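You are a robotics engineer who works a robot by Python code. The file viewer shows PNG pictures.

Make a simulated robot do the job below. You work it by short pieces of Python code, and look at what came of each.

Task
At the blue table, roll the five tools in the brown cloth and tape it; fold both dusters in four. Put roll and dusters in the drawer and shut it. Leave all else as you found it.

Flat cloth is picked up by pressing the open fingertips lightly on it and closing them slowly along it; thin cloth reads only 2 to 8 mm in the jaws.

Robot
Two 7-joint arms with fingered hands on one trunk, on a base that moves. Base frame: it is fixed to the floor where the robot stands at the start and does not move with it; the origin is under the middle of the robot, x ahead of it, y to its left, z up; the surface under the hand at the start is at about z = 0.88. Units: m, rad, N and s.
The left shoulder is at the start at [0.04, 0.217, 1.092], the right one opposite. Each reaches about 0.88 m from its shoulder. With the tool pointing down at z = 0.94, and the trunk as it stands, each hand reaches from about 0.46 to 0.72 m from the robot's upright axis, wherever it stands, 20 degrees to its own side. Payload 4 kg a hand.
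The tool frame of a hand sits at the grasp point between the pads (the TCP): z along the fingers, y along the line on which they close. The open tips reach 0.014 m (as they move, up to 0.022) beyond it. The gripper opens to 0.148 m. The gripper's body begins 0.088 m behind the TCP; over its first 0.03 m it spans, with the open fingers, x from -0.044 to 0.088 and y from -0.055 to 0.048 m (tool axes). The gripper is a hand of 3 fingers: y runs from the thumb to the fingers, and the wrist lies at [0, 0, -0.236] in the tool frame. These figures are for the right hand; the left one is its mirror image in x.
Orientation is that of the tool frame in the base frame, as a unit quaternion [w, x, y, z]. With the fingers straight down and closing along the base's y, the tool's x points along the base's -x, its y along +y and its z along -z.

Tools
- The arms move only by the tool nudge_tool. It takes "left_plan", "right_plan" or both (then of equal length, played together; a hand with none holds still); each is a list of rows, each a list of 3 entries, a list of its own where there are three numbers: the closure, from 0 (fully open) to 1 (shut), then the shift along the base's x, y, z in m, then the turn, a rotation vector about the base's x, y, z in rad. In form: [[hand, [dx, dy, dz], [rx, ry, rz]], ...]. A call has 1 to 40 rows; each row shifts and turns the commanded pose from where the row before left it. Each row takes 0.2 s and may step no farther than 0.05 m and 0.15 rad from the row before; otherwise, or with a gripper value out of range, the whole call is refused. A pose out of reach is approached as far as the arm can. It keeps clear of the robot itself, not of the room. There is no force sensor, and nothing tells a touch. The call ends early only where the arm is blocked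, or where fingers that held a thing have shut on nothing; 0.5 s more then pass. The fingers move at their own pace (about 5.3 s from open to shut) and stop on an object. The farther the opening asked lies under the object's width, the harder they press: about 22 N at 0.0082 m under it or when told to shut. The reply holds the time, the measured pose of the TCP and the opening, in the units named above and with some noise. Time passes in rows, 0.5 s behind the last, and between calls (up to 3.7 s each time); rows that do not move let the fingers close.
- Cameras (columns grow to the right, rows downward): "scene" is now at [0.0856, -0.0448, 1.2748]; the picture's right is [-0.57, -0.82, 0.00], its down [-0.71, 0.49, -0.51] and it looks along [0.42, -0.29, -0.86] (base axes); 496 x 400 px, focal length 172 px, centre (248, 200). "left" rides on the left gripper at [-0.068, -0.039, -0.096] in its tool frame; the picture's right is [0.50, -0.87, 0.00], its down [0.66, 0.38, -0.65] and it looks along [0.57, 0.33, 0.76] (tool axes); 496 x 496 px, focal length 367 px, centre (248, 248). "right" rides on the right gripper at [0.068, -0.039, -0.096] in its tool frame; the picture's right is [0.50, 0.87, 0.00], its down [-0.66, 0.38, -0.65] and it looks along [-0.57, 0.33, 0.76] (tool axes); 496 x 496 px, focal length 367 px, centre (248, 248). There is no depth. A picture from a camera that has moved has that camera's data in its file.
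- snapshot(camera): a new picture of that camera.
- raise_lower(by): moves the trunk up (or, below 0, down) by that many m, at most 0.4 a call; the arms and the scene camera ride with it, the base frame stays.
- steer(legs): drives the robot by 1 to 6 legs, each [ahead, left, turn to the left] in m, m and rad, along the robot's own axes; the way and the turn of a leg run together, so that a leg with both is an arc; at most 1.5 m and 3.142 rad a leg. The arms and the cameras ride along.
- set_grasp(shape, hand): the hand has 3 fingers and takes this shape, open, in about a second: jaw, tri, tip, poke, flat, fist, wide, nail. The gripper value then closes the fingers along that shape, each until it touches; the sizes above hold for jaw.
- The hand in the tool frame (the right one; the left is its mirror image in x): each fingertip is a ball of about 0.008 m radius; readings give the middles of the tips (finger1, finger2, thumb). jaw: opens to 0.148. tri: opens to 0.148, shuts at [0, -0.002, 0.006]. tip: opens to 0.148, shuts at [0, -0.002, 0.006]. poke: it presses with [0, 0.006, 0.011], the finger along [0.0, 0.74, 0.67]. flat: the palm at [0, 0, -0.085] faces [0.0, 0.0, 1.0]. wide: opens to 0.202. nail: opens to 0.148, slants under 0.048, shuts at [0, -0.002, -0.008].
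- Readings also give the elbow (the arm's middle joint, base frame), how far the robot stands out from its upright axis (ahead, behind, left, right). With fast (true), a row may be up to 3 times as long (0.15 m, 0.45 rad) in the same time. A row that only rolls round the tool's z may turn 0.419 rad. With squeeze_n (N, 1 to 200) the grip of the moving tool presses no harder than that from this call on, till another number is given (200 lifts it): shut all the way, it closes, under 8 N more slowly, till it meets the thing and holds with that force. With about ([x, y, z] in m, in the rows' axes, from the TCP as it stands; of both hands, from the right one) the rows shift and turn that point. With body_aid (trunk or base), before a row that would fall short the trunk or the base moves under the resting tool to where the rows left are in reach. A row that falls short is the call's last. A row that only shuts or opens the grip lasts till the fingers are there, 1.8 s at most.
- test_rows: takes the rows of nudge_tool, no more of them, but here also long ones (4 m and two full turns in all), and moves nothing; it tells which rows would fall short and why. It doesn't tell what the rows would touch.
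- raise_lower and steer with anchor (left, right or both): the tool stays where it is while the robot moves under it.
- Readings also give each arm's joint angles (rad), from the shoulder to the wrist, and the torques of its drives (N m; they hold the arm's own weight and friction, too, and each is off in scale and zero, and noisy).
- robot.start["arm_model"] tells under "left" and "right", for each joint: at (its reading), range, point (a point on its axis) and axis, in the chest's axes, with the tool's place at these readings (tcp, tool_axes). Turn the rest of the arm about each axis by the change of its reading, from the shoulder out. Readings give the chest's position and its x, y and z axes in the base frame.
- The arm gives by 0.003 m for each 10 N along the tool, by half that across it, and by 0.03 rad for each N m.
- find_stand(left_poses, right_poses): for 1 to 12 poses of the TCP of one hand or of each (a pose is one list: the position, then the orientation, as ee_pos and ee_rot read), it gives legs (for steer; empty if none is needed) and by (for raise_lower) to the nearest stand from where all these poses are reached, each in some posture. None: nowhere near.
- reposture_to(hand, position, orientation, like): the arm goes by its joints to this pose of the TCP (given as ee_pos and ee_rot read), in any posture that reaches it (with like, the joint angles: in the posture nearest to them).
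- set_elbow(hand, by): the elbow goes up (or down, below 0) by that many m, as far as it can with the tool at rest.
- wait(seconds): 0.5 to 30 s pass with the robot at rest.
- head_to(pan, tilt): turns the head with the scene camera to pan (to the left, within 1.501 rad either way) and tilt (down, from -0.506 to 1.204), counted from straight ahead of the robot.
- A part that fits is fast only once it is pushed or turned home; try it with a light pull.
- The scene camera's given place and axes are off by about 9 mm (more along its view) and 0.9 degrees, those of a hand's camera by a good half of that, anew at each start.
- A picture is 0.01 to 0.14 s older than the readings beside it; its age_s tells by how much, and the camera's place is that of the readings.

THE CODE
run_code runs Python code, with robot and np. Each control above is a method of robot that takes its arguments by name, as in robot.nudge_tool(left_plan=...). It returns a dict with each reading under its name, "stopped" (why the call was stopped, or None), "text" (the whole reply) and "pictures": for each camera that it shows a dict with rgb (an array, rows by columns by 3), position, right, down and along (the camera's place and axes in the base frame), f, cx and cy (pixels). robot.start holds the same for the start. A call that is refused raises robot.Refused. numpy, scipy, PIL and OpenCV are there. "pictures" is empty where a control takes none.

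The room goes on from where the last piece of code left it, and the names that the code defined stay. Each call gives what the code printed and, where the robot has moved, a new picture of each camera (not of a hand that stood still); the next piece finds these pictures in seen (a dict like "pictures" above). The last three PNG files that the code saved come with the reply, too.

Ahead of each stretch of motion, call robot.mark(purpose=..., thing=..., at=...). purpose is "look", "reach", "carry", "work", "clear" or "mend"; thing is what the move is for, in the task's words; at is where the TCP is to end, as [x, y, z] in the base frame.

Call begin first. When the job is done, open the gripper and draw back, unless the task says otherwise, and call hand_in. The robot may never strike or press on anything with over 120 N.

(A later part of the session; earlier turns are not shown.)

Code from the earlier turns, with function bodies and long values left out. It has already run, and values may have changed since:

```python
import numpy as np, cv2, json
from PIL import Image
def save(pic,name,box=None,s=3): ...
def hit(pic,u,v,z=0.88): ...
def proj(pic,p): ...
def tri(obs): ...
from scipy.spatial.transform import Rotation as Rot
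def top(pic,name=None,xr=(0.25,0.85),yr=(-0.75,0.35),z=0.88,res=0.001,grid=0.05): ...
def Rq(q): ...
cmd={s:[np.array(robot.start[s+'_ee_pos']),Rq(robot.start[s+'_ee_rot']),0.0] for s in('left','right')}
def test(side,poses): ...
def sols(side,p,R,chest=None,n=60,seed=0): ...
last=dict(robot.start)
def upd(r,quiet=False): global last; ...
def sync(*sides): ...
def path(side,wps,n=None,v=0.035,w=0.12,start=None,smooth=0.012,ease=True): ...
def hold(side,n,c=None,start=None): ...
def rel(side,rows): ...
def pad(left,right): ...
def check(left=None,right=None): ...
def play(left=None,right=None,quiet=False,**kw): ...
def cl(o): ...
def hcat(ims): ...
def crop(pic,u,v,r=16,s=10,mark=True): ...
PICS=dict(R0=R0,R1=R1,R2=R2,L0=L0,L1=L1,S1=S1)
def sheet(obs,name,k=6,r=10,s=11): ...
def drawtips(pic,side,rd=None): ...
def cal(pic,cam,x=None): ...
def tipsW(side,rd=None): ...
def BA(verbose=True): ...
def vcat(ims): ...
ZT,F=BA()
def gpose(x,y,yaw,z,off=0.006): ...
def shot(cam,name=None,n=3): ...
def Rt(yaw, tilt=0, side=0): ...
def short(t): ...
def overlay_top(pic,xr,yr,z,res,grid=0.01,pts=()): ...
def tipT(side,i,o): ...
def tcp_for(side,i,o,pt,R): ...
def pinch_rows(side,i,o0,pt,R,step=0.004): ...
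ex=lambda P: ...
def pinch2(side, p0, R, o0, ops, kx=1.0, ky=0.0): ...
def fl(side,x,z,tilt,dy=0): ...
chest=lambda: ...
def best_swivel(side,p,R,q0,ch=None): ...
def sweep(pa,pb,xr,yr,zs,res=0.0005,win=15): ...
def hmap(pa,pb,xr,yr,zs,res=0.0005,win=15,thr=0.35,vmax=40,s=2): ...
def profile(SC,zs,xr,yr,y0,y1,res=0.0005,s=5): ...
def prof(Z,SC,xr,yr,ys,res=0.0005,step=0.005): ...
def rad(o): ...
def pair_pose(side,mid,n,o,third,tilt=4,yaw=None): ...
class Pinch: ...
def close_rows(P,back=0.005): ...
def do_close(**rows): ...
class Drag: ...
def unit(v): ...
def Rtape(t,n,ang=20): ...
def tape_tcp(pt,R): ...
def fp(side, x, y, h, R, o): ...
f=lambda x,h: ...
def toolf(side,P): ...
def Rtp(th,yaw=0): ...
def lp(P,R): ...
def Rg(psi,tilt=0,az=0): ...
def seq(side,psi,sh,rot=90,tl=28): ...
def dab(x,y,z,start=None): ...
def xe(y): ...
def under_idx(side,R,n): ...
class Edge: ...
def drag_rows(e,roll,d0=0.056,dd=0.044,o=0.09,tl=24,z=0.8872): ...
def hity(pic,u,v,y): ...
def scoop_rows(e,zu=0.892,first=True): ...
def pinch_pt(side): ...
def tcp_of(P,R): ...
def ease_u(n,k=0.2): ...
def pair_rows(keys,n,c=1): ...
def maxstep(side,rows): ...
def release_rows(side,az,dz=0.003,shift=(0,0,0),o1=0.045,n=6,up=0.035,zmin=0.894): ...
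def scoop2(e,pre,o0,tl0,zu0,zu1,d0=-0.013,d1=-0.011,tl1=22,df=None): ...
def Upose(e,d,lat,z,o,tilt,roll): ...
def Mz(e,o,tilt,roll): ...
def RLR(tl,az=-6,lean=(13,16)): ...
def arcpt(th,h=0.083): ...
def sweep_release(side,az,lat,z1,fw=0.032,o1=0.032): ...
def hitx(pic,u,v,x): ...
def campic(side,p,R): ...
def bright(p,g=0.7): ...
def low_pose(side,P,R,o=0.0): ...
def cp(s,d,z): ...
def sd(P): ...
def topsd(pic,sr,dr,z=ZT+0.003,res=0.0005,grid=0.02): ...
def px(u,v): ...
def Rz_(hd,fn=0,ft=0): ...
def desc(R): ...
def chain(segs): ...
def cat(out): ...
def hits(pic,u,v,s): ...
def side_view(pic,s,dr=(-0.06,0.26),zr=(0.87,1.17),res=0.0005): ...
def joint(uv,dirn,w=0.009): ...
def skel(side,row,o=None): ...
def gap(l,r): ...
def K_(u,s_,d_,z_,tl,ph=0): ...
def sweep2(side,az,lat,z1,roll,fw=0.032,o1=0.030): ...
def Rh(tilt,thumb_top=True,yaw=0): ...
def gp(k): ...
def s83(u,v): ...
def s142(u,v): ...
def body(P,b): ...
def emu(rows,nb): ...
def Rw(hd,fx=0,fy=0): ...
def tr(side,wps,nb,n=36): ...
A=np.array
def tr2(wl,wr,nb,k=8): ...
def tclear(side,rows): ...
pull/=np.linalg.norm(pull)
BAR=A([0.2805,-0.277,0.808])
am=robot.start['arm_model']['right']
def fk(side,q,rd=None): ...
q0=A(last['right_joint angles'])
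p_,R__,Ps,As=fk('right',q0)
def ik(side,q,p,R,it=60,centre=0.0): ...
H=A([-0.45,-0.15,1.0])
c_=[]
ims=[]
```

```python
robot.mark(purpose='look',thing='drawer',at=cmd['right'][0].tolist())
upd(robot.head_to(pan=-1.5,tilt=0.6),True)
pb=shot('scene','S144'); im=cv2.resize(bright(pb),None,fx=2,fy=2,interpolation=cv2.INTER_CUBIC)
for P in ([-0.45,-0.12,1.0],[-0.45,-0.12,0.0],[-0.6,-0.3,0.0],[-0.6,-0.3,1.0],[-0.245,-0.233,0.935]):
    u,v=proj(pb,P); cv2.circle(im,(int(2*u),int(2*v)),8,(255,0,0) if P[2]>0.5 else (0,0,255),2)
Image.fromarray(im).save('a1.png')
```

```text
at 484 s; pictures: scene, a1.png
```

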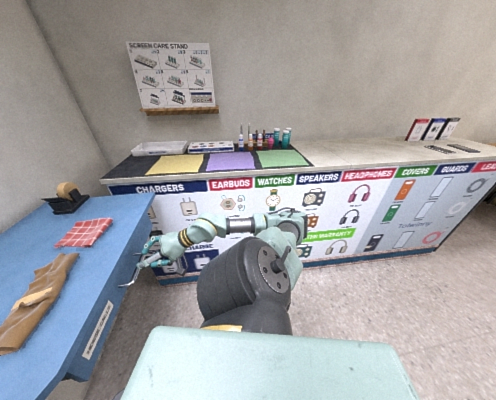

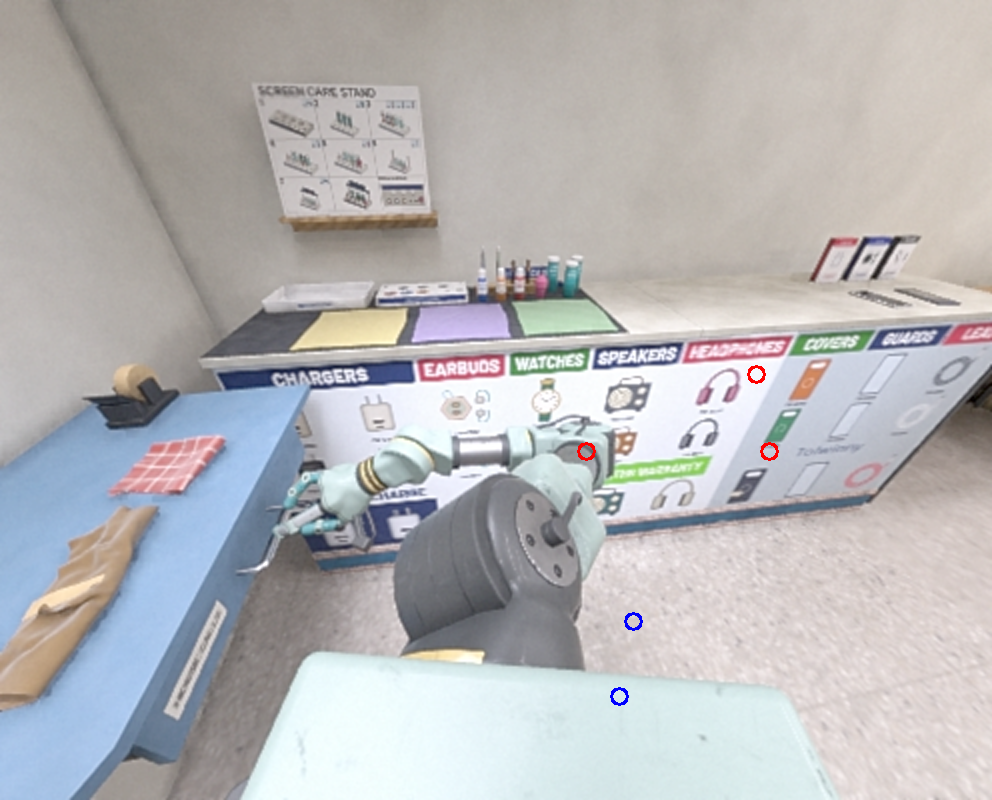

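```python
RHd=Rh(58,False,8); g=BAR+0.007*RHd[:,2]
R_=path('right',[(BAR-0.022*RHd[:,2]+0.006*RHd[:,1],RHd,cl(0.034)),(g+0.005*RHd[:,1],RHd,cl(0.034))],n=9,smooth=0.004)
R_+=[(g+0.003*RHd[:,1],RHd,cl(0.026)),(g+0.001*RHd[:,1],RHd,cl(0.018))]+[(g,RHd,1)]*3
print(tclear('right',R_)); txt=check(None,R_); print(txt)
if txt.startswith('every'):
    upd(robot.head_to(pan=-0.85,tilt=0.85),True)
    robot.mark(purpose='reach',thing='drawer',at=g.tolist())
    play(None,R_,squeeze_n=22); print(last['right_elbow'])
    pr=shot('right','R145'); save(bright(pr),'a1.png',s=2)
    R2=path('right',[(g+pull*0.30,RHd,1)],n=30,ease=False); print(check(None,R2))
```

```text
0.009
every row is in reach
right fingertips at the last pose, as now bent (base frame): [[0.296, -0.247, 0.813], [0.303, -0.297, 0.813], [0.277, -0.275, 0.777]]
t=490.2 stopped: stopped in row 14 (right hand): the held thing left the tool; the commanded pose is now the measured one | base [-0.0216, 0.2417, -0.273] chest [-0.0173, 0.2389, 1.0989]
  left [0.6297 0.0873 0.9672] err mm [-0.9 -0.6 -0.1] rot [0. 0. 0.] open 0.0317 q [ 1.67  0.13 -1.4   0.69 -1.94  1.82  0.83]
     tips [[0.6096, 0.0965, 0.96], [0.6304, 0.0646, 0.9702], [0.6494, 0.0959, 0.9571]] tau [27.49, -0.24, 3.0, -1.08, 0.3, -0.03, 0.0]
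  right [ 0.2888 -0.2736  0.8056] err mm [2.4 2.6 1.3] rot [-0.   0.1 -0.1] open 0.0065 q [ 2.94  2.54 -2.55  2.09 -2.33  1.44  2.23]
     tips [[0.2942, -0.2663, 0.8055], [0.2945, -0.2792, 0.8041], [0.2856, -0.2739, 0.7932]] tau [3.45, -10.72, 4.75, 5.33, 0.5, -0.11, -0.04]
STOPPED stopped in row 14 (right hand): the held thing left the tool; the commanded pose is now the measured one
t=490.2 stopped: stopped in row 14 (right hand): the held thing left the tool; the commanded pose is now the measured one | base [-0.0216, 0.2417, -0.273] chest [-0.0173, 0.2389, 1.0989]
  left [0.6297 0.0873 0.9672] err mm [-0.9 -0.6 -0.1] rot [0. 0. 0.] open 0.0317 q [ 1.67  0.13 -1.4   0.69 -1.94  1.82  0.83]
     tips [[0.6096, 0.0965, 0.96], [0.6304, 0.0646, 0.9702], [0.6494, 0.0959, 0.9571]] tau [27.49, -0.24, 3.0, -1.08, 0.3, -0.03, 0.0]
  right [ 0.2888 -0.2736  0.8056] err mm [2.4 2.6 1.3] rot [-0.   0.1 -0.1] open 0.0065 q [ 2.94  2.54 -2.55  2.09 -2.33  1.44  2.23]
     tips [[0.2942, -0.2663, 0.8055], [0.2945, -0.2792, 0.8041], [0.2856, -0.2739, 0.7932]] tau [3.45, -10.72, 4.75, 5.33, 0.5, -0.11, -0.04]
[-0.132, -0.181, 0.809]
every row is in reach
right fingertips at the last pose, as now bent (base frame): [[-0.009, -0.26, 0.805], [-0.008, -0.274, 0.803], [-0.017, -0.268, 0.792]]
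at 491 s; pictures: scene, right, a1.png
```

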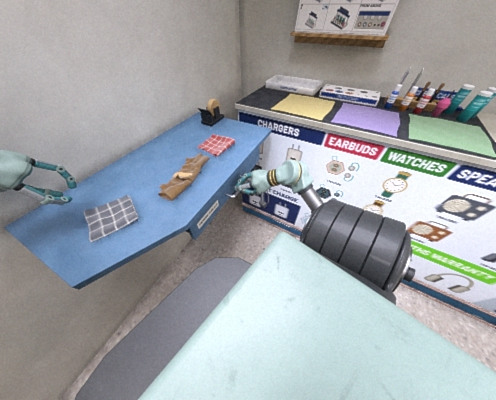

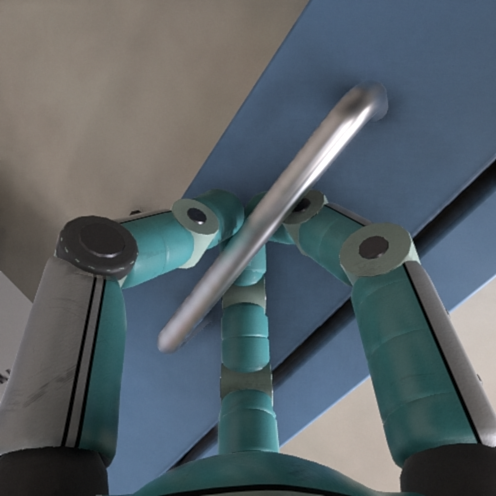

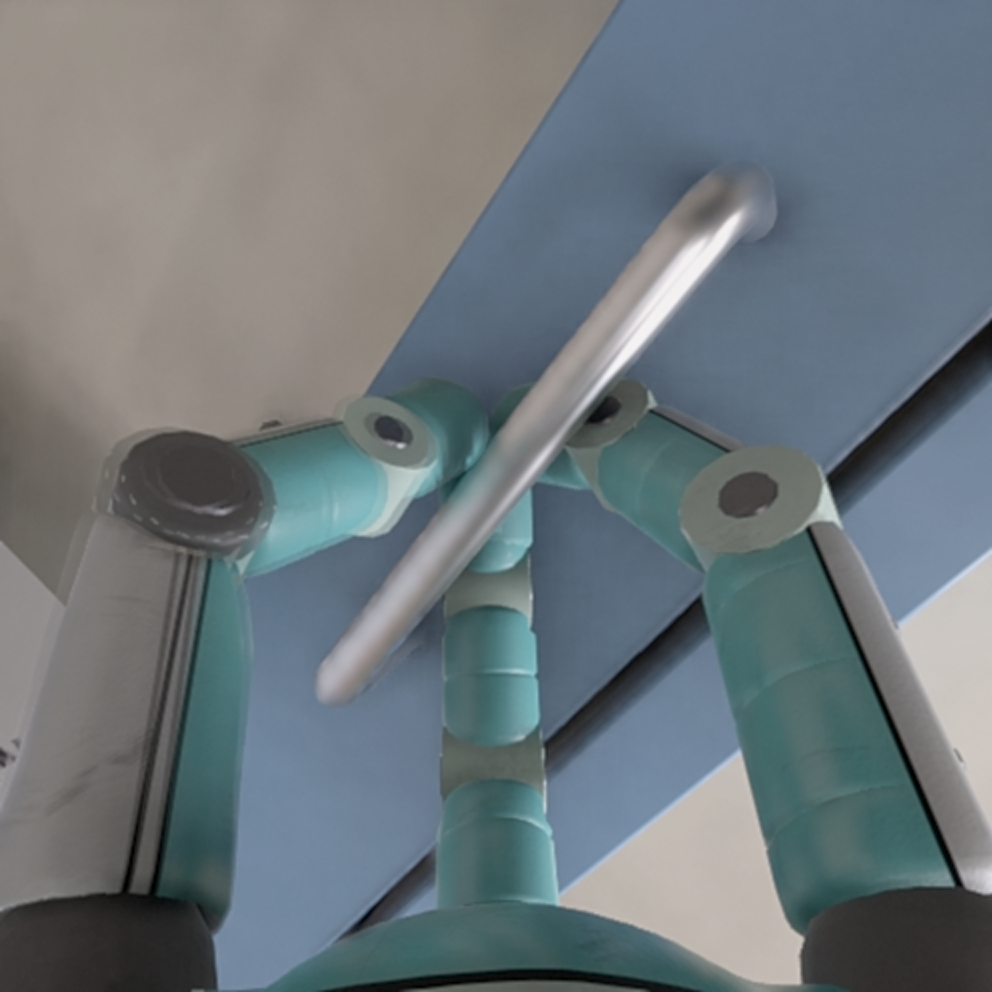

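```python
g0=g.copy()
R_=path('right',[(g0+pull*0.17,RHd,1)],n=20)
txt=check(None,R_); print(txt)
robot.mark(purpose='work',thing='drawer',at=R_[-1][0].tolist())
play(None,R_); print(last['right_elbow'])
pr=shot('right','R146'); ps=shot('scene','S146'); save(bright(pr),'a1.png',s=2); save(bright(ps),'a2.png',box=(120,90,400,300),s=5)
```

```text
every row is in reach
right fingertips at the last pose, as now bent (base frame): [[0.122, -0.263, 0.804], [0.122, -0.277, 0.801], [0.114, -0.271, 0.79]]
t=495.1 stopped: None | base [-0.0216, 0.2417, -0.272] chest [-0.0179, 0.2395, 1.099]
  left [0.6297 0.0877 0.9669] err mm [-0.9 -0.2 -0.4] rot [0. 0. 0.] open 0.0317 q [ 1.67  0.12 -1.4   0.69 -1.94  1.82  0.82]
     tips [[0.6096, 0.0969, 0.9597], [0.6304, 0.065, 0.9699], [0.6494, 0.0963, 0.9568]] tau [28.54, 0.43, 3.51, -0.64, 0.37, -0.02, 0.01]
  right [ 0.1173 -0.2691  0.804 ] err mm [ 0.8  2.  -0.3] rot [ 0.2  0.2 -0. ] open 0.0 q [ 2.08  2.46 -2.22  2.17 -1.57  0.88  2.01]
     tips [[0.1237, -0.2643, 0.8053], [0.1234, -0.2735, 0.8028], [0.1183, -0.2693, 0.7955]] tau [-5.82, -5.29, 7.11, 1.42, -0.3, -0.38, -0.05]
[-0.324, -0.156, 0.952]
at 495 s; pictures: scene, right, a1.png, a2.png
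```

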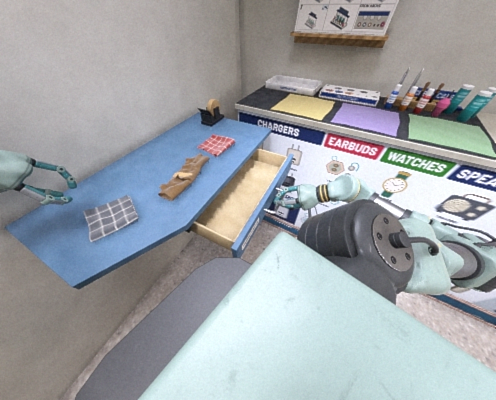

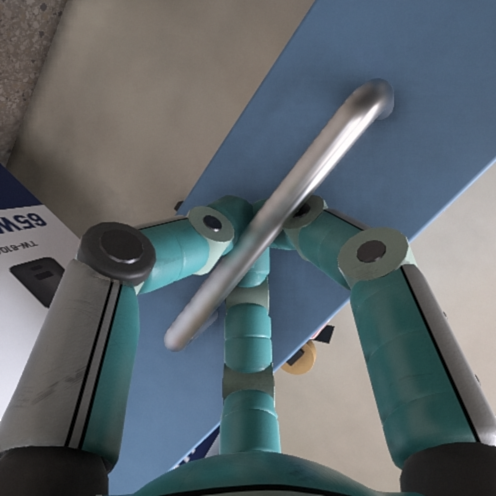

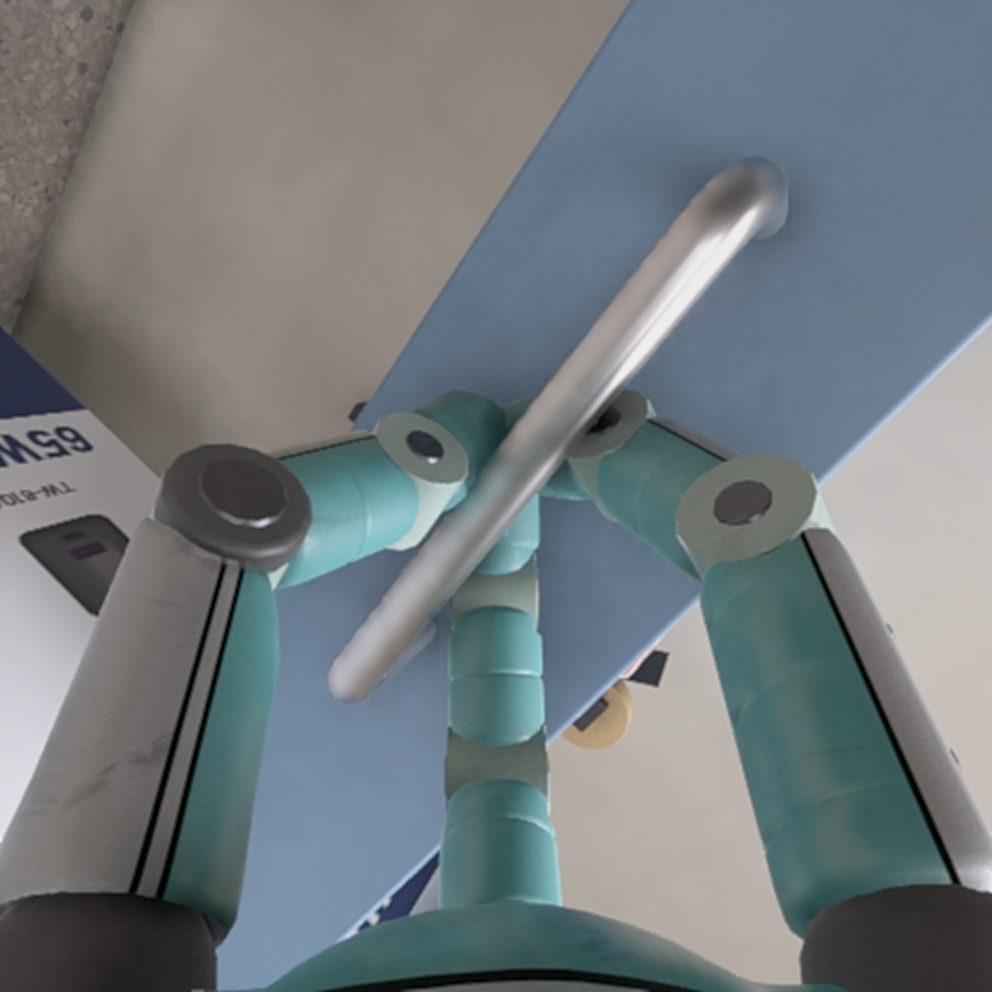

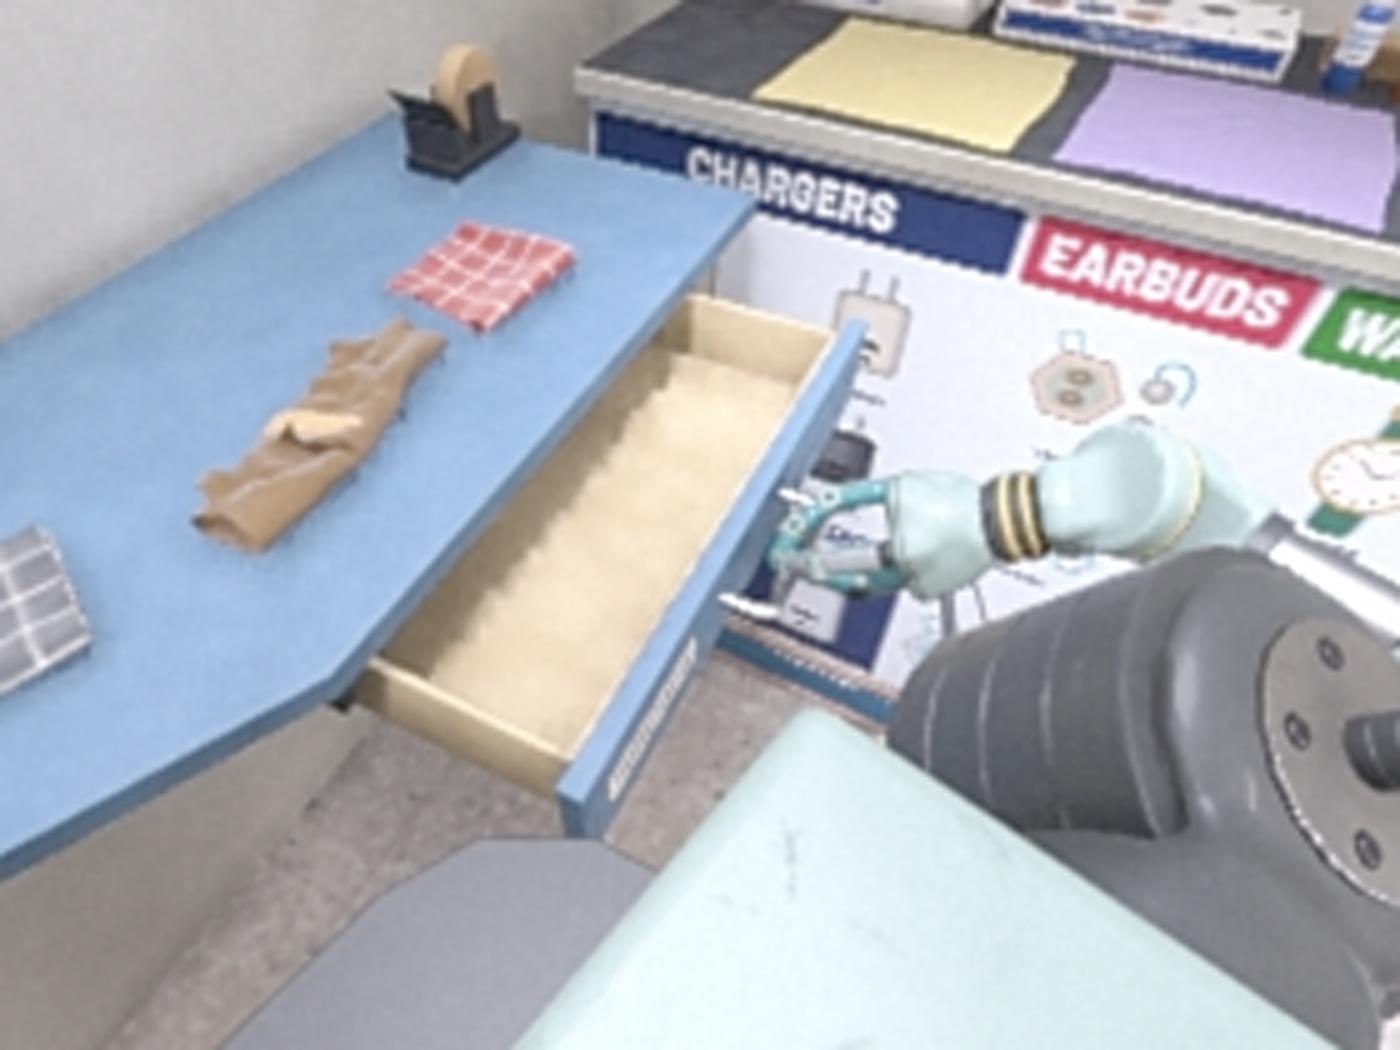

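```python
robot.mark(purpose='work',thing='drawer',at=(g0+pull*0.27).tolist())
for tgt,n in ((0.225,7),(0.25,4),(0.275,4)):
    R_=path('right',[(g0+pull*tgt,RHd,1)],n=n,ease=False)
    play(None,R_,quiet=True); e=A(last['right_ee_pos'])-cmd['right'][0]
    print(tgt,(e*1000).round(1),last['right_opening'],last['right_joint torques'],last['right_fingertips'],last['stopped'])
    if e[0]>0.0028 or last['stopped']: break
upd(last); print(last['right_elbow'])
pr=shot('right','R147'); ps=shot('scene','S147',n=5); save(bright(pr),'a1.png',s=2); save(bright(ps),'a2.png',box=(120,90,400,300),s=5)
```

```text
0.225 [ 0.9  1.7 -0.3] 0.0 [-7.77, -1.61, 7.08, 0.06, -0.06, -0.31, -0.06] [[0.0039, 0.0048, 0.0053], [-0.0052, 0.0019, 0.0052], [-0.0004, -0.0067, 0.0053]] None
0.25 [ 0.9  2.  -0.3] 0.0 [-8.46, -0.55, 6.98, -0.13, 0.1, -0.24, -0.06] [[0.0039, 0.0048, 0.0053], [-0.0052, 0.0019, 0.0052], [-0.0004, -0.0067, 0.0053]] None
0.275 [ 1.5  1.9 -0.2] 0.0 [-9.05, -0.39, 6.9, -0.42, 0.28, -0.41, -0.05] [[0.0039, 0.0048, 0.0053], [-0.0052, 0.0019, 0.0052], [-0.0004, -0.0067, 0.0053]] None
t=499.2 stopped: None | base [-0.0216, 0.2417, -0.272] chest [-0.0184, 0.2395, 1.091]
  left [0.6296 0.088  0.9669] err mm [-1.   0.1 -0.4] rot [0. 0. 0.] open 0.0317 q [ 1.68  0.12 -1.41  0.67 -1.94  1.83  0.81]
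     tips [[0.6095, 0.0972, 0.9597], [0.6303, 0.0653, 0.9699], [0.6493, 0.0966, 0.9568]] tau [28.43, 0.12, 3.19, -1.05, 0.32, -0.02, -0.03]
  right [ 0.013  -0.266   0.8041] err mm [ 1.5  1.9 -0.2] rot [ 0.2  0.  -0.1] open 0.0 q [ 1.67  2.54 -2.14  2.09 -0.96  0.81  1.39]
     tips [[0.0194, -0.2612, 0.8054], [0.0191, -0.2704, 0.8029], [0.014, -0.2662, 0.7956]] tau [-9.05, -0.39, 6.9, -0.42, 0.28, -0.41, -0.05]
[-0.374, -0.122, 1.048]
at 499 s; pictures: scene, right, a1.png, a2.png
```

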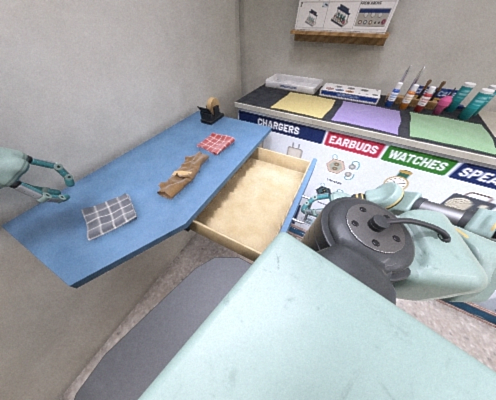

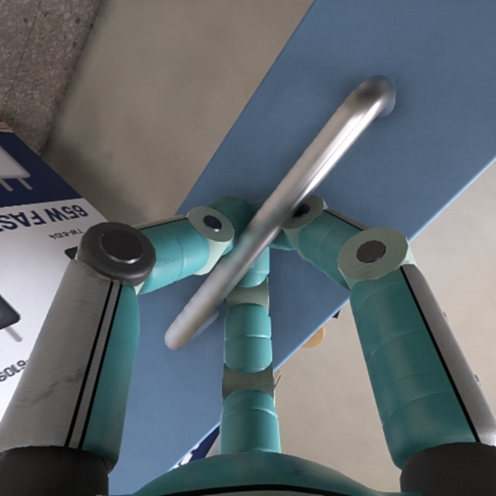

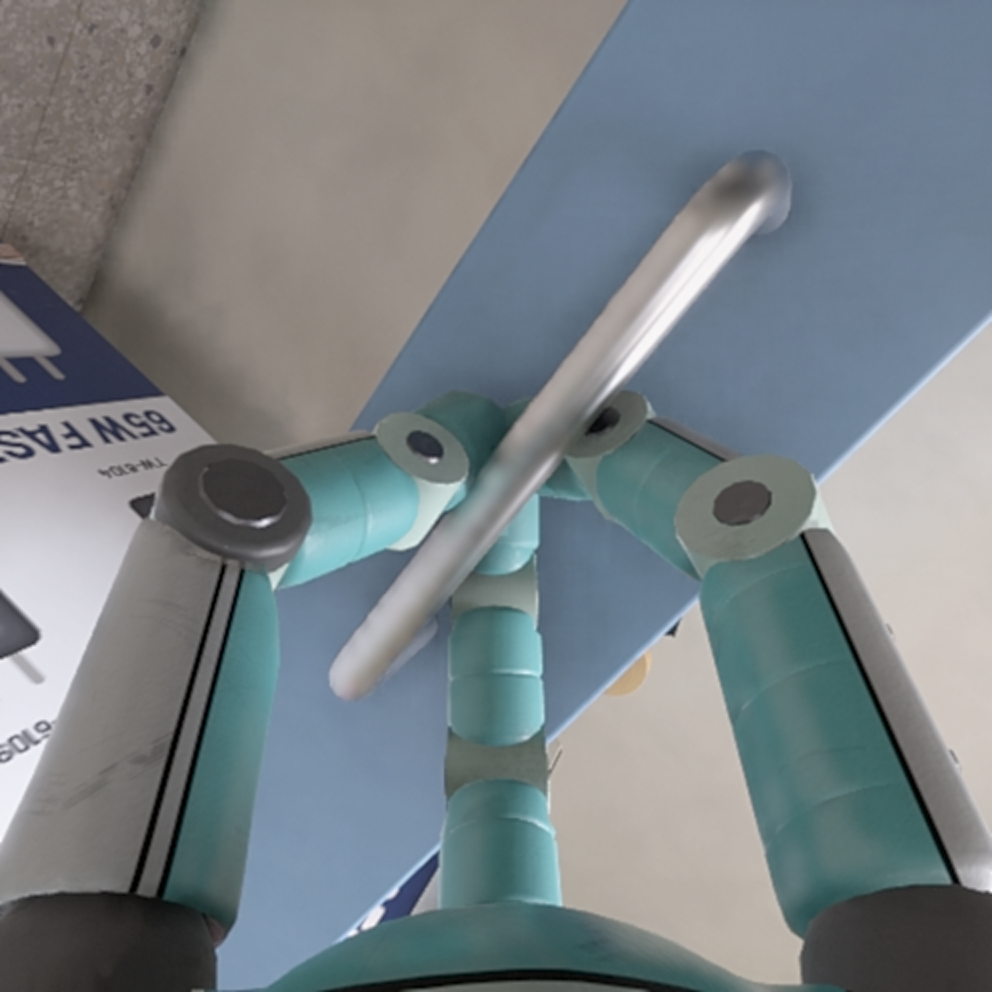

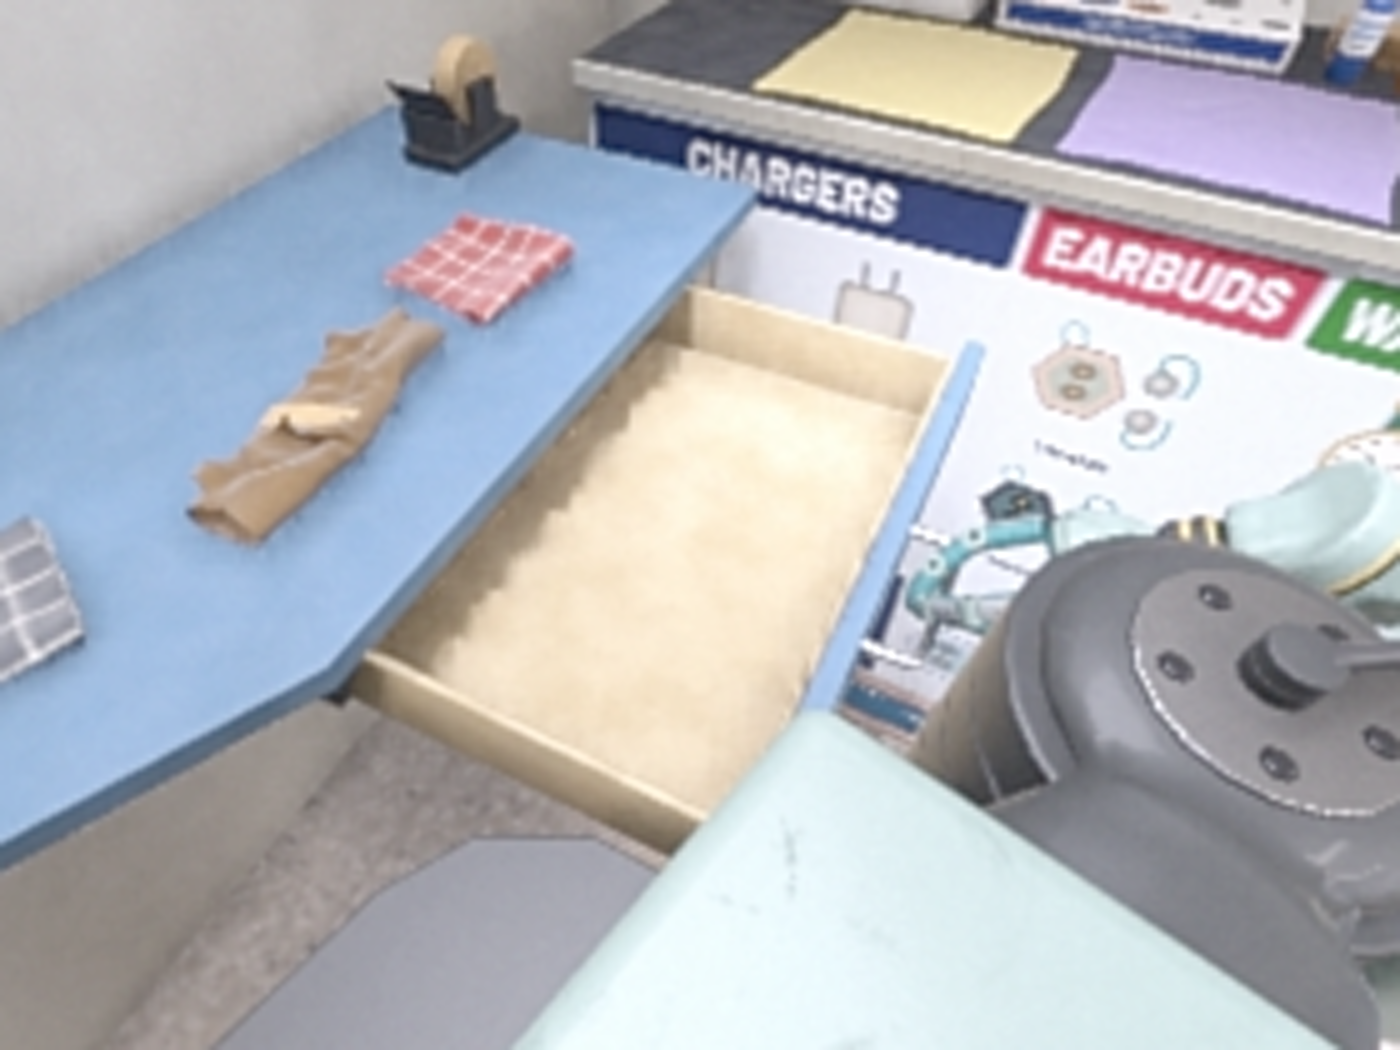

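```python
S146=gp('S146');S147=gp('S147')
def c5(u,v): return (120+u/5,90+v/5)
Sx=dict(S146); Sx['position']=S146['position']+pull*0.105
print('floor RF',tri([(Sx,*c5(803,382)),(S147,*c5(922,413))]))
print('top RF',tri([(Sx,*c5(833,333)),(S147,*c5(948,360))]))
print('blue top R',tri([(Sx,*c5(866,323)),(S147,*c5(984,345))]), hit(S147,*c5(984,345),0.85))
for z in (0.83,0.84,0.85): print(z,'right wall top',hit(S147,*c5(948,360),z).round(3),hit(S147,*c5(692,290),z).round(3),'left wall top',hit(S147,*c5(372,652),z).round(3),hit(S147,*c5(708,818),z).round(3))
for z in (0.77,0.775,0.78,0.785): print(z,'floor',hit(S147,*c5(922,413),z).round(3),hit(S147,*c5(690,348),z).round(3))
im=top(S147,None,xr=(0.0,0.65),yr=(-0.66,0.2),z=0.885,res=0.001); Image.fromarray(bright(im)).save('a1.png')
print('table edge',[hit(S147,*c5(*uv),ZT).round(3).tolist() for uv in ((330,668),(756,192))])
```

```text
floor RF (array([ 0.0647, -0.4444,  0.8271]), [[-0.1, 0.3], [0.1, -0.3]])
top RF (array([ 0.0606, -0.5154,  0.8347]), [[-0.1, 0.2], [0.1, -0.3]])
blue top R (array([ 0.0363, -0.536 ,  0.8422]), [[0.0, -0.2], [-0.1, 0.2]]) [ 0.0364 -0.5255  0.85  ]
0.83 right wall top [ 0.061 -0.52   0.83 ] [ 0.309 -0.525  0.83 ] left wall top [ 0.329 -0.048  0.83 ] [ 0.09  -0.039  0.83 ]
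0.84 right wall top [ 0.06  -0.506  0.84 ] [ 0.303 -0.511  0.84 ] left wall top [ 0.323 -0.044  0.84 ] [ 0.089 -0.034  0.84 ]
0.85 right wall top [ 0.06  -0.491  0.85 ] [ 0.297 -0.496  0.85 ] left wall top [ 0.317 -0.039  0.85 ] [ 0.087 -0.03   0.85 ]
0.77 floor [ 0.068 -0.516  0.77 ] [ 0.305 -0.516  0.77 ]
0.775 floor [ 0.068 -0.51   0.775] [ 0.302 -0.51   0.775]
0.78 floor [ 0.067 -0.503  0.78 ] [ 0.299 -0.503  0.78 ]
0.785 floor [ 0.067 -0.497  0.785] [ 0.297 -0.497  0.785]
table edge [[0.313, -0.007, 0.879], [0.292, -0.642, 0.879]]
at 499 s; pictures: a1.png
```

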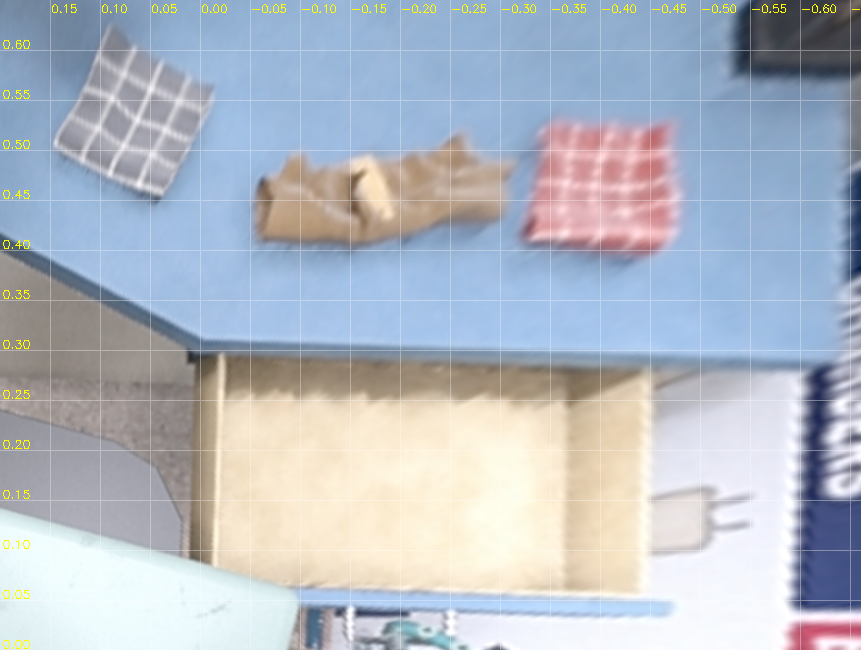

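```python
robot.mark(purpose='work',thing='drawer',at=(g0+pull*0.305).tolist())
for tgt,n in ((0.29,3),(0.305,3)):
    R_=path('right',[(g0+pull*tgt,RHd,1)],n=n,ease=False)
    txt=check(None,R_)
    if not txt.startswith('every'): print(txt); break
    play(None,R_,quiet=True); e=A(last['right_ee_pos'])-cmd['right'][0]
    print(tgt,(e*1000).round(1),last['right_opening'],last['right_joint torques'],last['right_fingertips'],last['stopped'])
    if e[0]>0.003 or last['stopped']: break
upd(last); print(last['right_elbow'])
pr=shot('right','R148'); ps=shot('scene','S148',n=5); save(bright(ps),'a2.png',box=(120,90,400,300),s=5)
```

```text
0.29 [ 8.3  1.8 -0.5] 0.0 [-12.6, 4.37, 5.25, -4.62, -1.31, -0.03, -0.02] [[0.0036, 0.0073, 0.0054], [-0.0056, 0.003, 0.0044], [0.0006, -0.005, 0.0034]] None
t=500.4 stopped: None | base [-0.0214, 0.2416, -0.272] chest [-0.0159, 0.239, 1.0925]
  left [0.6311 0.0879 0.9668] err mm [ 0.5  0.  -0.5] rot [0. 0. 0.] open 0.0317 q [ 1.68  0.12 -1.41  0.68 -1.94  1.83  0.82]
     tips [[0.611, 0.0971, 0.9596], [0.6318, 0.0652, 0.9698], [0.6508, 0.0965, 0.9567]] tau [27.51, 0.54, 2.7, 0.19, 0.18, -0.12, -0.05]
  right [ 0.0048 -0.2657  0.8038] err mm [ 8.3  1.8 -0.5] rot [ 0.2 -0.1  0.2] open 0.0 q [ 1.62  2.53 -2.16  2.07 -0.85  0.8   1.28]
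     tips [[0.0126, -0.2609, 0.8072], [0.0109, -0.2705, 0.804], [0.005, -0.2651, 0.7978]] tau [-12.6, 4.37, 5.25, -4.62, -1.31, -0.03, -0.02]
[-0.375, -0.123, 1.063]
at 500 s; pictures: scene, right, a2.png
```

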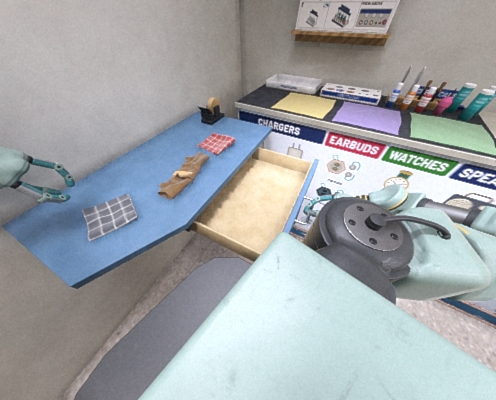

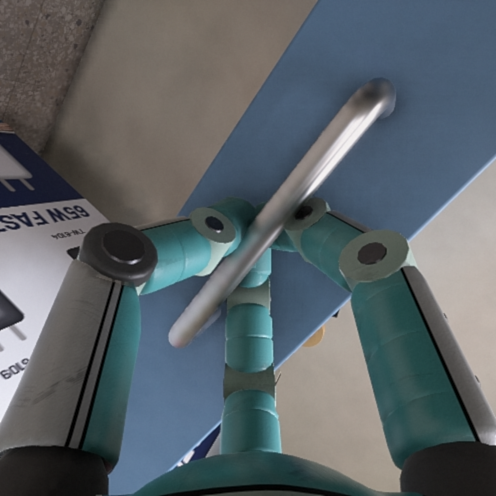

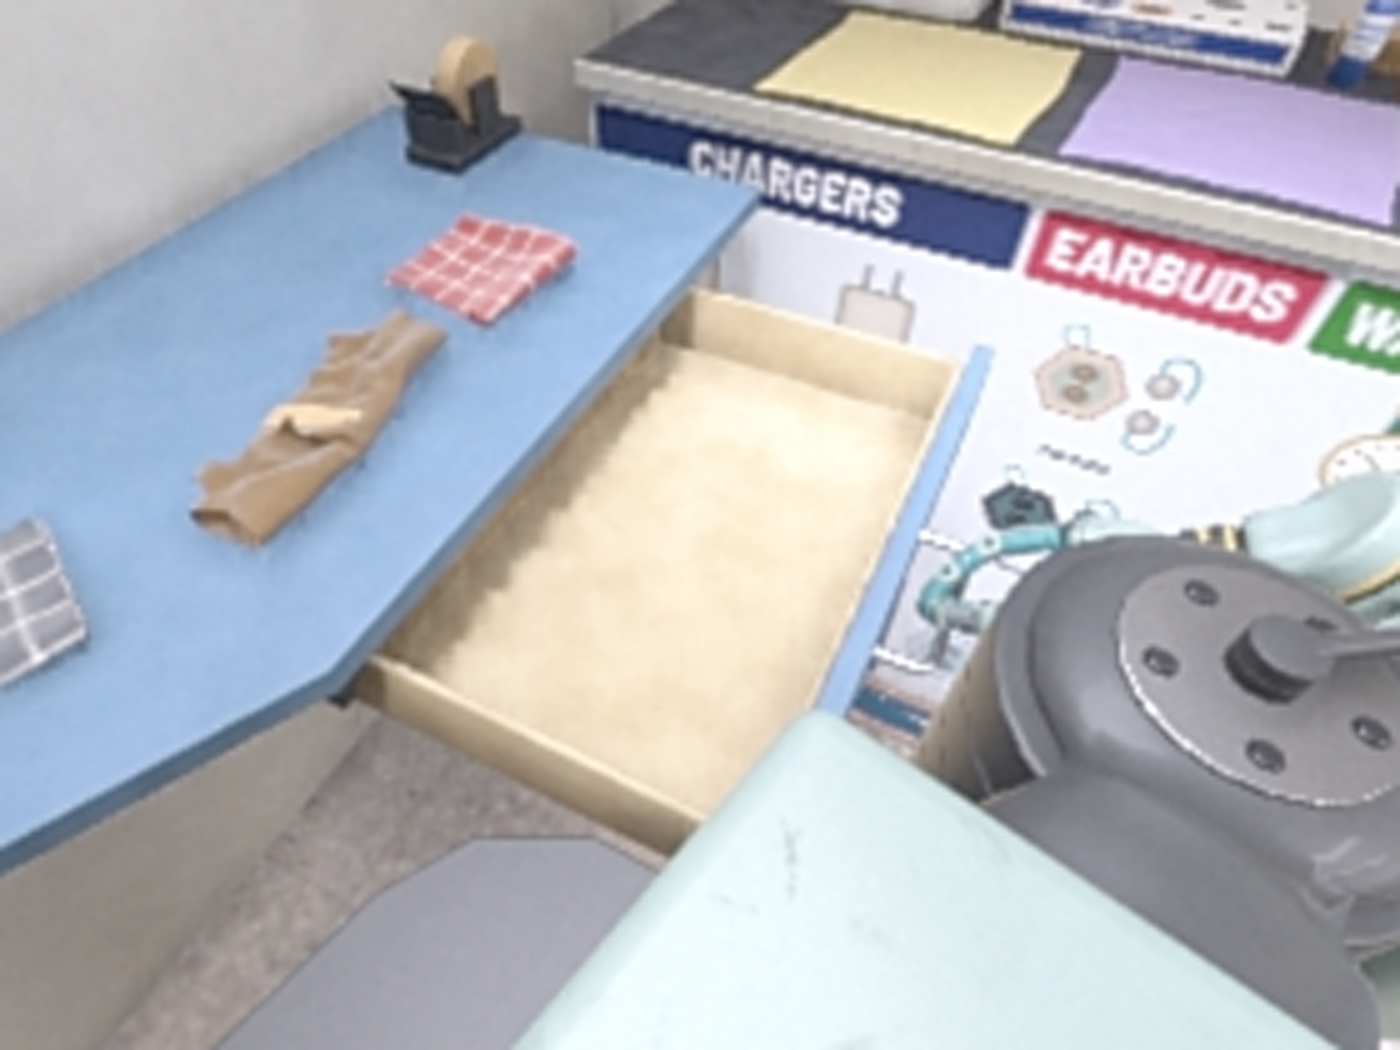

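```python
def EP(side,M,o,lean=15,fx=0,yaw=0):
    R=Rw(210+yaw,fx,-lean) if side=='left' else Rw(150+yaw,fx,lean)
    m=(tipT(side,0,o)+tipT(side,2,o))/2
    return (A(M)-R@m,R,cl(o))
gE=g0+pull*0.2795
rel_=[(gE,RHd,1),(gE+0.002*RHd[:,1],RHd,cl(0.02)),(gE+0.004*RHd[:,1],RHd,cl(0.034)),(gE+0.005*RHd[:,1],RHd,cl(0.036))]
hR=EP('right',[0.458,-0.281,0.945],0.085,15); hL=EP('left',[0.445,-0.078,0.945],0.085,18)
for nm,w in {'a':[(gE-0.04*RHd[:,2]+0.005*RHd[:,1],RHd,cl(0.036)),(A([0.0,-0.30,0.93]),Rh(45,False,15),cl(0.085)),(A([0.2,-0.33,0.98]),Rw(80,22,12),cl(0.085)),hR],
             'b':[(gE-0.04*RHd[:,2]+0.005*RHd[:,1],RHd,cl(0.036)),(A([0.0,-0.34,0.93]),Rw(30,45,5),cl(0.085)),(A([0.22,-0.36,0.98]),Rw(95,20,12),cl(0.085)),hR]}.items():
    R_=rel_+path('right',w,n=36,start=rel_[-1],smooth=0.02)
    L=hold('left',16)+path('left',[(A([0.52,0.0,0.985]),Rw(210,3,-19),cl(0.085)),hL],n=24,smooth=0.03)
    print(nm,maxstep('right',R_),tclear('right',R_),tclear('left',L),min(gap(a,b) for a,b in zip(L,R_)),check(L,R_))
    q=A(last['right_joint angles'])
    for k,r_ in enumerate(R_):
        q,e,el=ik('right',q,r_[0],r_[1],it=12,centre=0.03)
        if k%5==4: print('   ',k,r_[0].round(3),q.round(2),round(e,4),el.round(2))
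```

```text
a (np.float64(0.028), np.float64(0.1)) 0.0576 0.0576 0.0262 every row is in reach
left fingertips at the last pose, as now bent (base frame): [[0.423, -0.088, 0.95], [0.444, -0.121, 0.959], [0.464, -0.089, 0.949]]
right fingertips at the last pose, as now bent (base frame): [[0.449, -0.256, 0.95], [0.457, -0.25, 0.953], [0.461, -0.259, 0.951]]
    4 [ 0.008 -0.268  0.81 ] [ 1.54  2.48 -2.16  2.07 -0.71  0.73  1.21] 0.0 [-0.37 -0.14  1.09]
    9 [-0.016 -0.281  0.861] [ 1.29  2.48 -1.96  2.07 -0.59  0.83  1.13] 0.0 [-0.36 -0.14  1.16]
    14 [ 0.041 -0.306  0.94 ] [ 0.9   2.37 -1.43  2.07 -0.67  0.92  1.24] 0.0 [-0.29 -0.19  1.25]
    19 [ 0.128 -0.319  0.962] [ 0.66  2.18 -0.98  1.99 -0.93  1.02  1.2 ] 0.0 [-0.22 -0.25  1.25]
    24 [ 0.218 -0.325  0.978] [ 0.21  2.   -0.34  1.83 -1.22  1.25  1.03] 0.0 [-0.13 -0.3   1.24]
    29 [ 0.323 -0.296  0.969] [-0.56  2.13  0.32  1.55 -1.11  1.35  0.54] 0.0 [ 0.01 -0.31  1.25]
    34 [ 0.421 -0.268  0.961] [-0.96  2.44  0.55  1.11 -1.05  1.58 -0.04] 0.0 [ 0.14 -0.26  1.24]
    39 [ 0.458 -0.258  0.957] [-1.09  2.57  0.64  0.87 -1.12  1.75 -0.29] 0.0001 [ 0.19 -0.23  1.22]
b (np.float64(0.025), np.float64(0.095)) 0.0576 0.0576 0.0262 every row is in reach
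left fingertips at the last pose, as now bent (base frame): [[0.423, -0.088, 0.95], [0.444, -0.121, 0.959], [0.464, -0.089, 0.949]]
right fingertips at the last pose, as now bent (base frame): [[0.449, -0.256, 0.95], [0.458, -0.25, 0.953], [0.462, -0.259, 0.951]]
    4 [ 0.008 -0.268  0.81 ] [ 1.54  2.48 -2.16  2.07 -0.71  0.73  1.21] 0.0 [-0.37 -0.14  1.09]
    9 [-0.018 -0.287  0.851] [ 1.36  2.49 -2.    2.05 -0.61  0.82  1.06] 0.0 [-0.36 -0.14  1.14]
    14 [ 0.019 -0.341  0.934] [ 1.04  2.4  -1.53  2.02 -0.71  0.86  1.04] 0.0 [-0.32 -0.18  1.22]
    19 [ 0.11  -0.35   0.955] [ 0.8   2.18 -1.13  1.93 -0.93  1.    0.99] 0.0 [-0.24 -0.25  1.23]
    24 [ 0.2   -0.358  0.975] [ 0.36  1.95 -0.47  1.75 -1.27  1.33  0.84] 0.0 [-0.15 -0.3   1.22]
    29 [ 0.31  -0.322  0.971] [-0.53  2.08  0.32  1.51 -1.19  1.41  0.46] 0.0 [-0.01 -0.31  1.24]
    34 [ 0.418 -0.275  0.961] [-0.95  2.43  0.55  1.11 -1.06  1.58 -0.06] 0.0 [ 0.14 -0.26  1.24]
    39 [ 0.458 -0.258  0.957] [-1.09  2.57  0.64  0.87 -1.12  1.75 -0.29] 0.0 [ 0.19 -0.23  1.22]
at 500 s; pictures: scene
```

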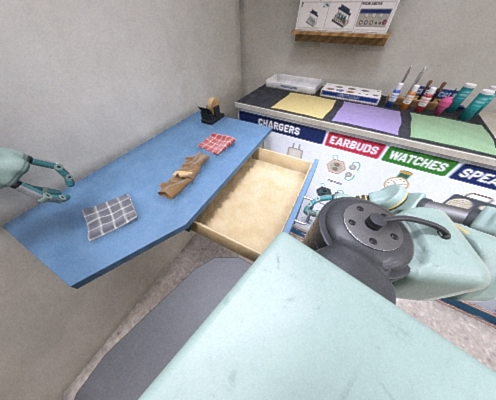

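```python
w=[(gE-0.04*RHd[:,2]+0.005*RHd[:,1],RHd,cl(0.036)),(A([0.0,-0.30,0.93]),Rh(45,False,15),cl(0.085)),(A([0.2,-0.33,0.98]),Rw(80,22,12),cl(0.085)),hR]
R_=path('right',w,n=28,smooth=0.02); R_+=path('right',[(A([0.46,-0.27,0.89]),None,None),(A([0.42,-0.1,0.95]),Rw(120,10,10),None)],n=12,start=R_[-1],ease=False,smooth=0)
print(check(None,R_).split('\n')[0][:300])
# joint-space option
up=(A([-0.03,-0.29,0.92]),Rh(55,False,10),cl(0.036))
q=A(last['right_joint angles'])
for r_ in path('right',[w[0],up],n=8): q,e,el=ik('right',q,r_[0],r_[1],it=12,centre=0.0)
qa=q; print(qa.round(2),e,el)
qb,e,el=ik('right',[1.72,0.7,-1.6,1.3,-1.7,1.45,0.6],hR[0]+[0,0,0.03],hR[1],it=60,centre=0.02); print(qb.round(2),e,el)
for t in np.linspace(0,1,9):
    p_,R__,Ps,As=fk('right',qa*(1-t)+qb*t); print(round(t,2),p_.round(3),R__[:,2].round(2),Ps[3].round(2),skel('right',(p_,R__,cl(0.06)))[0][:,2].min().round(3))
```

```text
right hand would fall short: row 31 (row 31: joint 1, 2 at its end (1 is at the shoulder); short by 0.011 m and 0.0 rad; another posture of the arm reaches the last pose; with body_aid the robot looks for a place from which the rows are in reach)
[ 1.33  2.57 -1.77  2.05 -0.73  1.05  1.26] 0.005455010380586506 [-0.3706 -0.1177  1.1586]
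[ 1.9   0.66 -1.91  0.82 -1.74  2.09 -0.31] 1.6002208409326902e-08 [ 0.189  -0.2502  1.1833]
0.0 [-0.026 -0.289  0.919] [ 0.81  0.15 -0.57] [-0.37 -0.12  1.16] 0.885
0.12 [ 0.017 -0.311  0.888] [ 0.74  0.32 -0.6 ] [-0.33 -0.19  1.13] 0.854
0.25 [ 0.069 -0.329  0.865] [ 0.64  0.44 -0.63] [-0.28 -0.26  1.1 ] 0.833
0.38 [ 0.13  -0.341  0.852] [ 0.51  0.53 -0.68] [-0.2  -0.3   1.09] 0.823
0.5 [ 0.196 -0.347  0.852] [ 0.38  0.56 -0.74] [-0.12 -0.33  1.09] 0.826
0.62 [ 0.266 -0.343  0.866] [ 0.25  0.55 -0.8 ] [-0.04 -0.34  1.1 ] 0.844
0.75 [ 0.336 -0.329  0.894] [ 0.14  0.48 -0.86] [ 0.05 -0.33  1.12] 0.877
0.88 [ 0.401 -0.301  0.936] [ 0.05  0.38 -0.92] [ 0.12 -0.3   1.15] 0.922
1.0 [ 0.458 -0.258  0.987] [ 0.    0.26 -0.97] [ 0.19 -0.25  1.18] 0.977
at 500 s; pictures: scene
```

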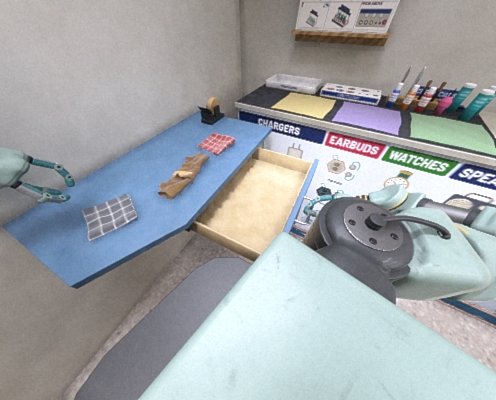

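```python
def probe(R_):
    P_=path('right',[(A([0.46,-0.27,0.89]),None,None),(A([0.42,-0.1,0.95]),Rw(120,10,10),None)],n=40-len(R_),start=R_[-1],ease=False,smooth=0)
    return check(None,R_+P_).split('\n')[0][:170]
def dclear(side,rows):
    """clearance to the open drawer's walls"""
    boxes=[((0.0,-0.34,0.80),(0.04,-0.21,0.815)),((0.036,-0.535,0.766),(0.068,-0.01,0.85)),((0.06,-0.522,0.766),(0.6,-0.505,0.84)),((0.06,-0.047,0.766),(0.6,-0.025,0.84)),((0.06,-0.52,0.766),(0.6,-0.03,0.776))]
    m=9
    for r_ in rows:
        P,rs=skel(side,r_)
        for lo,hi in boxes[1:]: m=min(m,(np.linalg.norm(np.maximum(0,np.maximum(A(lo)-P,P-A(hi))),axis=1)-rs).min())
    return round(m,4)
c0=cl(0.036); c1=cl(0.085)
V={'c':[w[0],(A([-0.015,-0.30,0.895]),Rw(15,58,20),c0),(A([0.12,-0.33,0.90]),Rw(35,45,32),c1),(A([0.26,-0.33,0.93]),Rw(80,25,35),c1),(A([0.36,-0.30,0.955]),Rw(120,10,25),c1),hR],
   'd':[w[0],(A([-0.015,-0.28,0.895]),Rw(15,58,20),c0),(A([0.14,-0.27,0.90]),Rw(25,50,25),c1),(A([0.26,-0.26,0.93]),Rw(50,35,20),c1),(A([0.36,-0.26,0.96]),Rw(100,15,15),c1),hR],
   'e':[w[0],(A([-0.015,-0.28,0.895]),Rw(15,62,10),c0),(A([0.2,-0.26,0.90]),Rw(10,58,10),c1),(A([0.3,-0.24,0.945]),Rw(40,45,10),c1),(A([0.38,-0.24,0.965]),Rw(100,20,15),c1),hR]}
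for nm,ww in V.items():
    R_=path('right',ww,n=34,smooth=0.02); print(nm,maxstep('right',R_),tclear('right',R_),dclear('right',R_[3:]),probe(R_))
```

```text
c (np.float64(0.03), np.float64(0.105)) 0.0208 -0.0031 every row is in reach
d (np.float64(0.033), np.float64(0.115)) 0.0304 -0.0049 every row is in reach
e (np.float64(0.038), np.float64(0.132)) 0.0297 -0.0083 every row is in reach
at 500 s; pictures: scene
```

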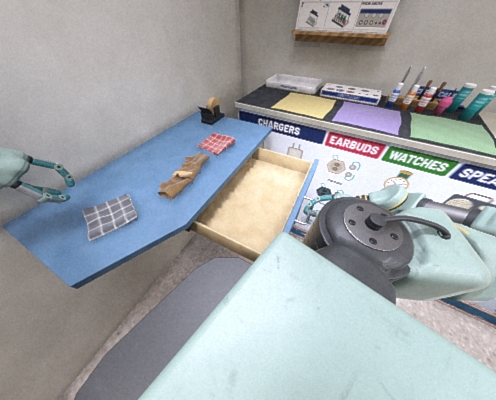

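```python
back=(gE-0.035*RHd[:,2]+0.005*RHd[:,1],RHd,c0)
def mk(z1,z2,n=31):
    R_=path('right',[back],n=3,start=rel_[-1],ease=False)
    R_+=path('right',[(back[0]+[-0.008,-0.005,0.03],RHd,c0),(A([-0.02,-0.285,z1]),Rw(15,58,20),c0),(A([0.14,-0.28,z2]),Rw(25,50,27),c0),(A([0.26,-0.27,0.935]),Rw(55,35,24),c1),(A([0.36,-0.265,0.96]),Rw(100,15,17),c1),hR],n=n,start=R_[-1],smooth=0.012)
    return R_
for z1,z2 in ((0.905,0.905),(0.915,0.91),(0.925,0.92)):
    R_=mk(z1,z2); print(z1,maxstep('right',R_),tclear('right',R_),dclear('right',R_),probe(R_))
```

```text
0.905 (np.float64(0.036), np.float64(0.123)) 0.0313 0.0132 every row is in reach
0.915 (np.float64(0.036), np.float64(0.124)) 0.0311 0.0132 every row is in reach
0.925 (np.float64(0.037), np.float64(0.126)) 0.031 0.0132 every row is in reach
at 500 s; pictures: scene
```

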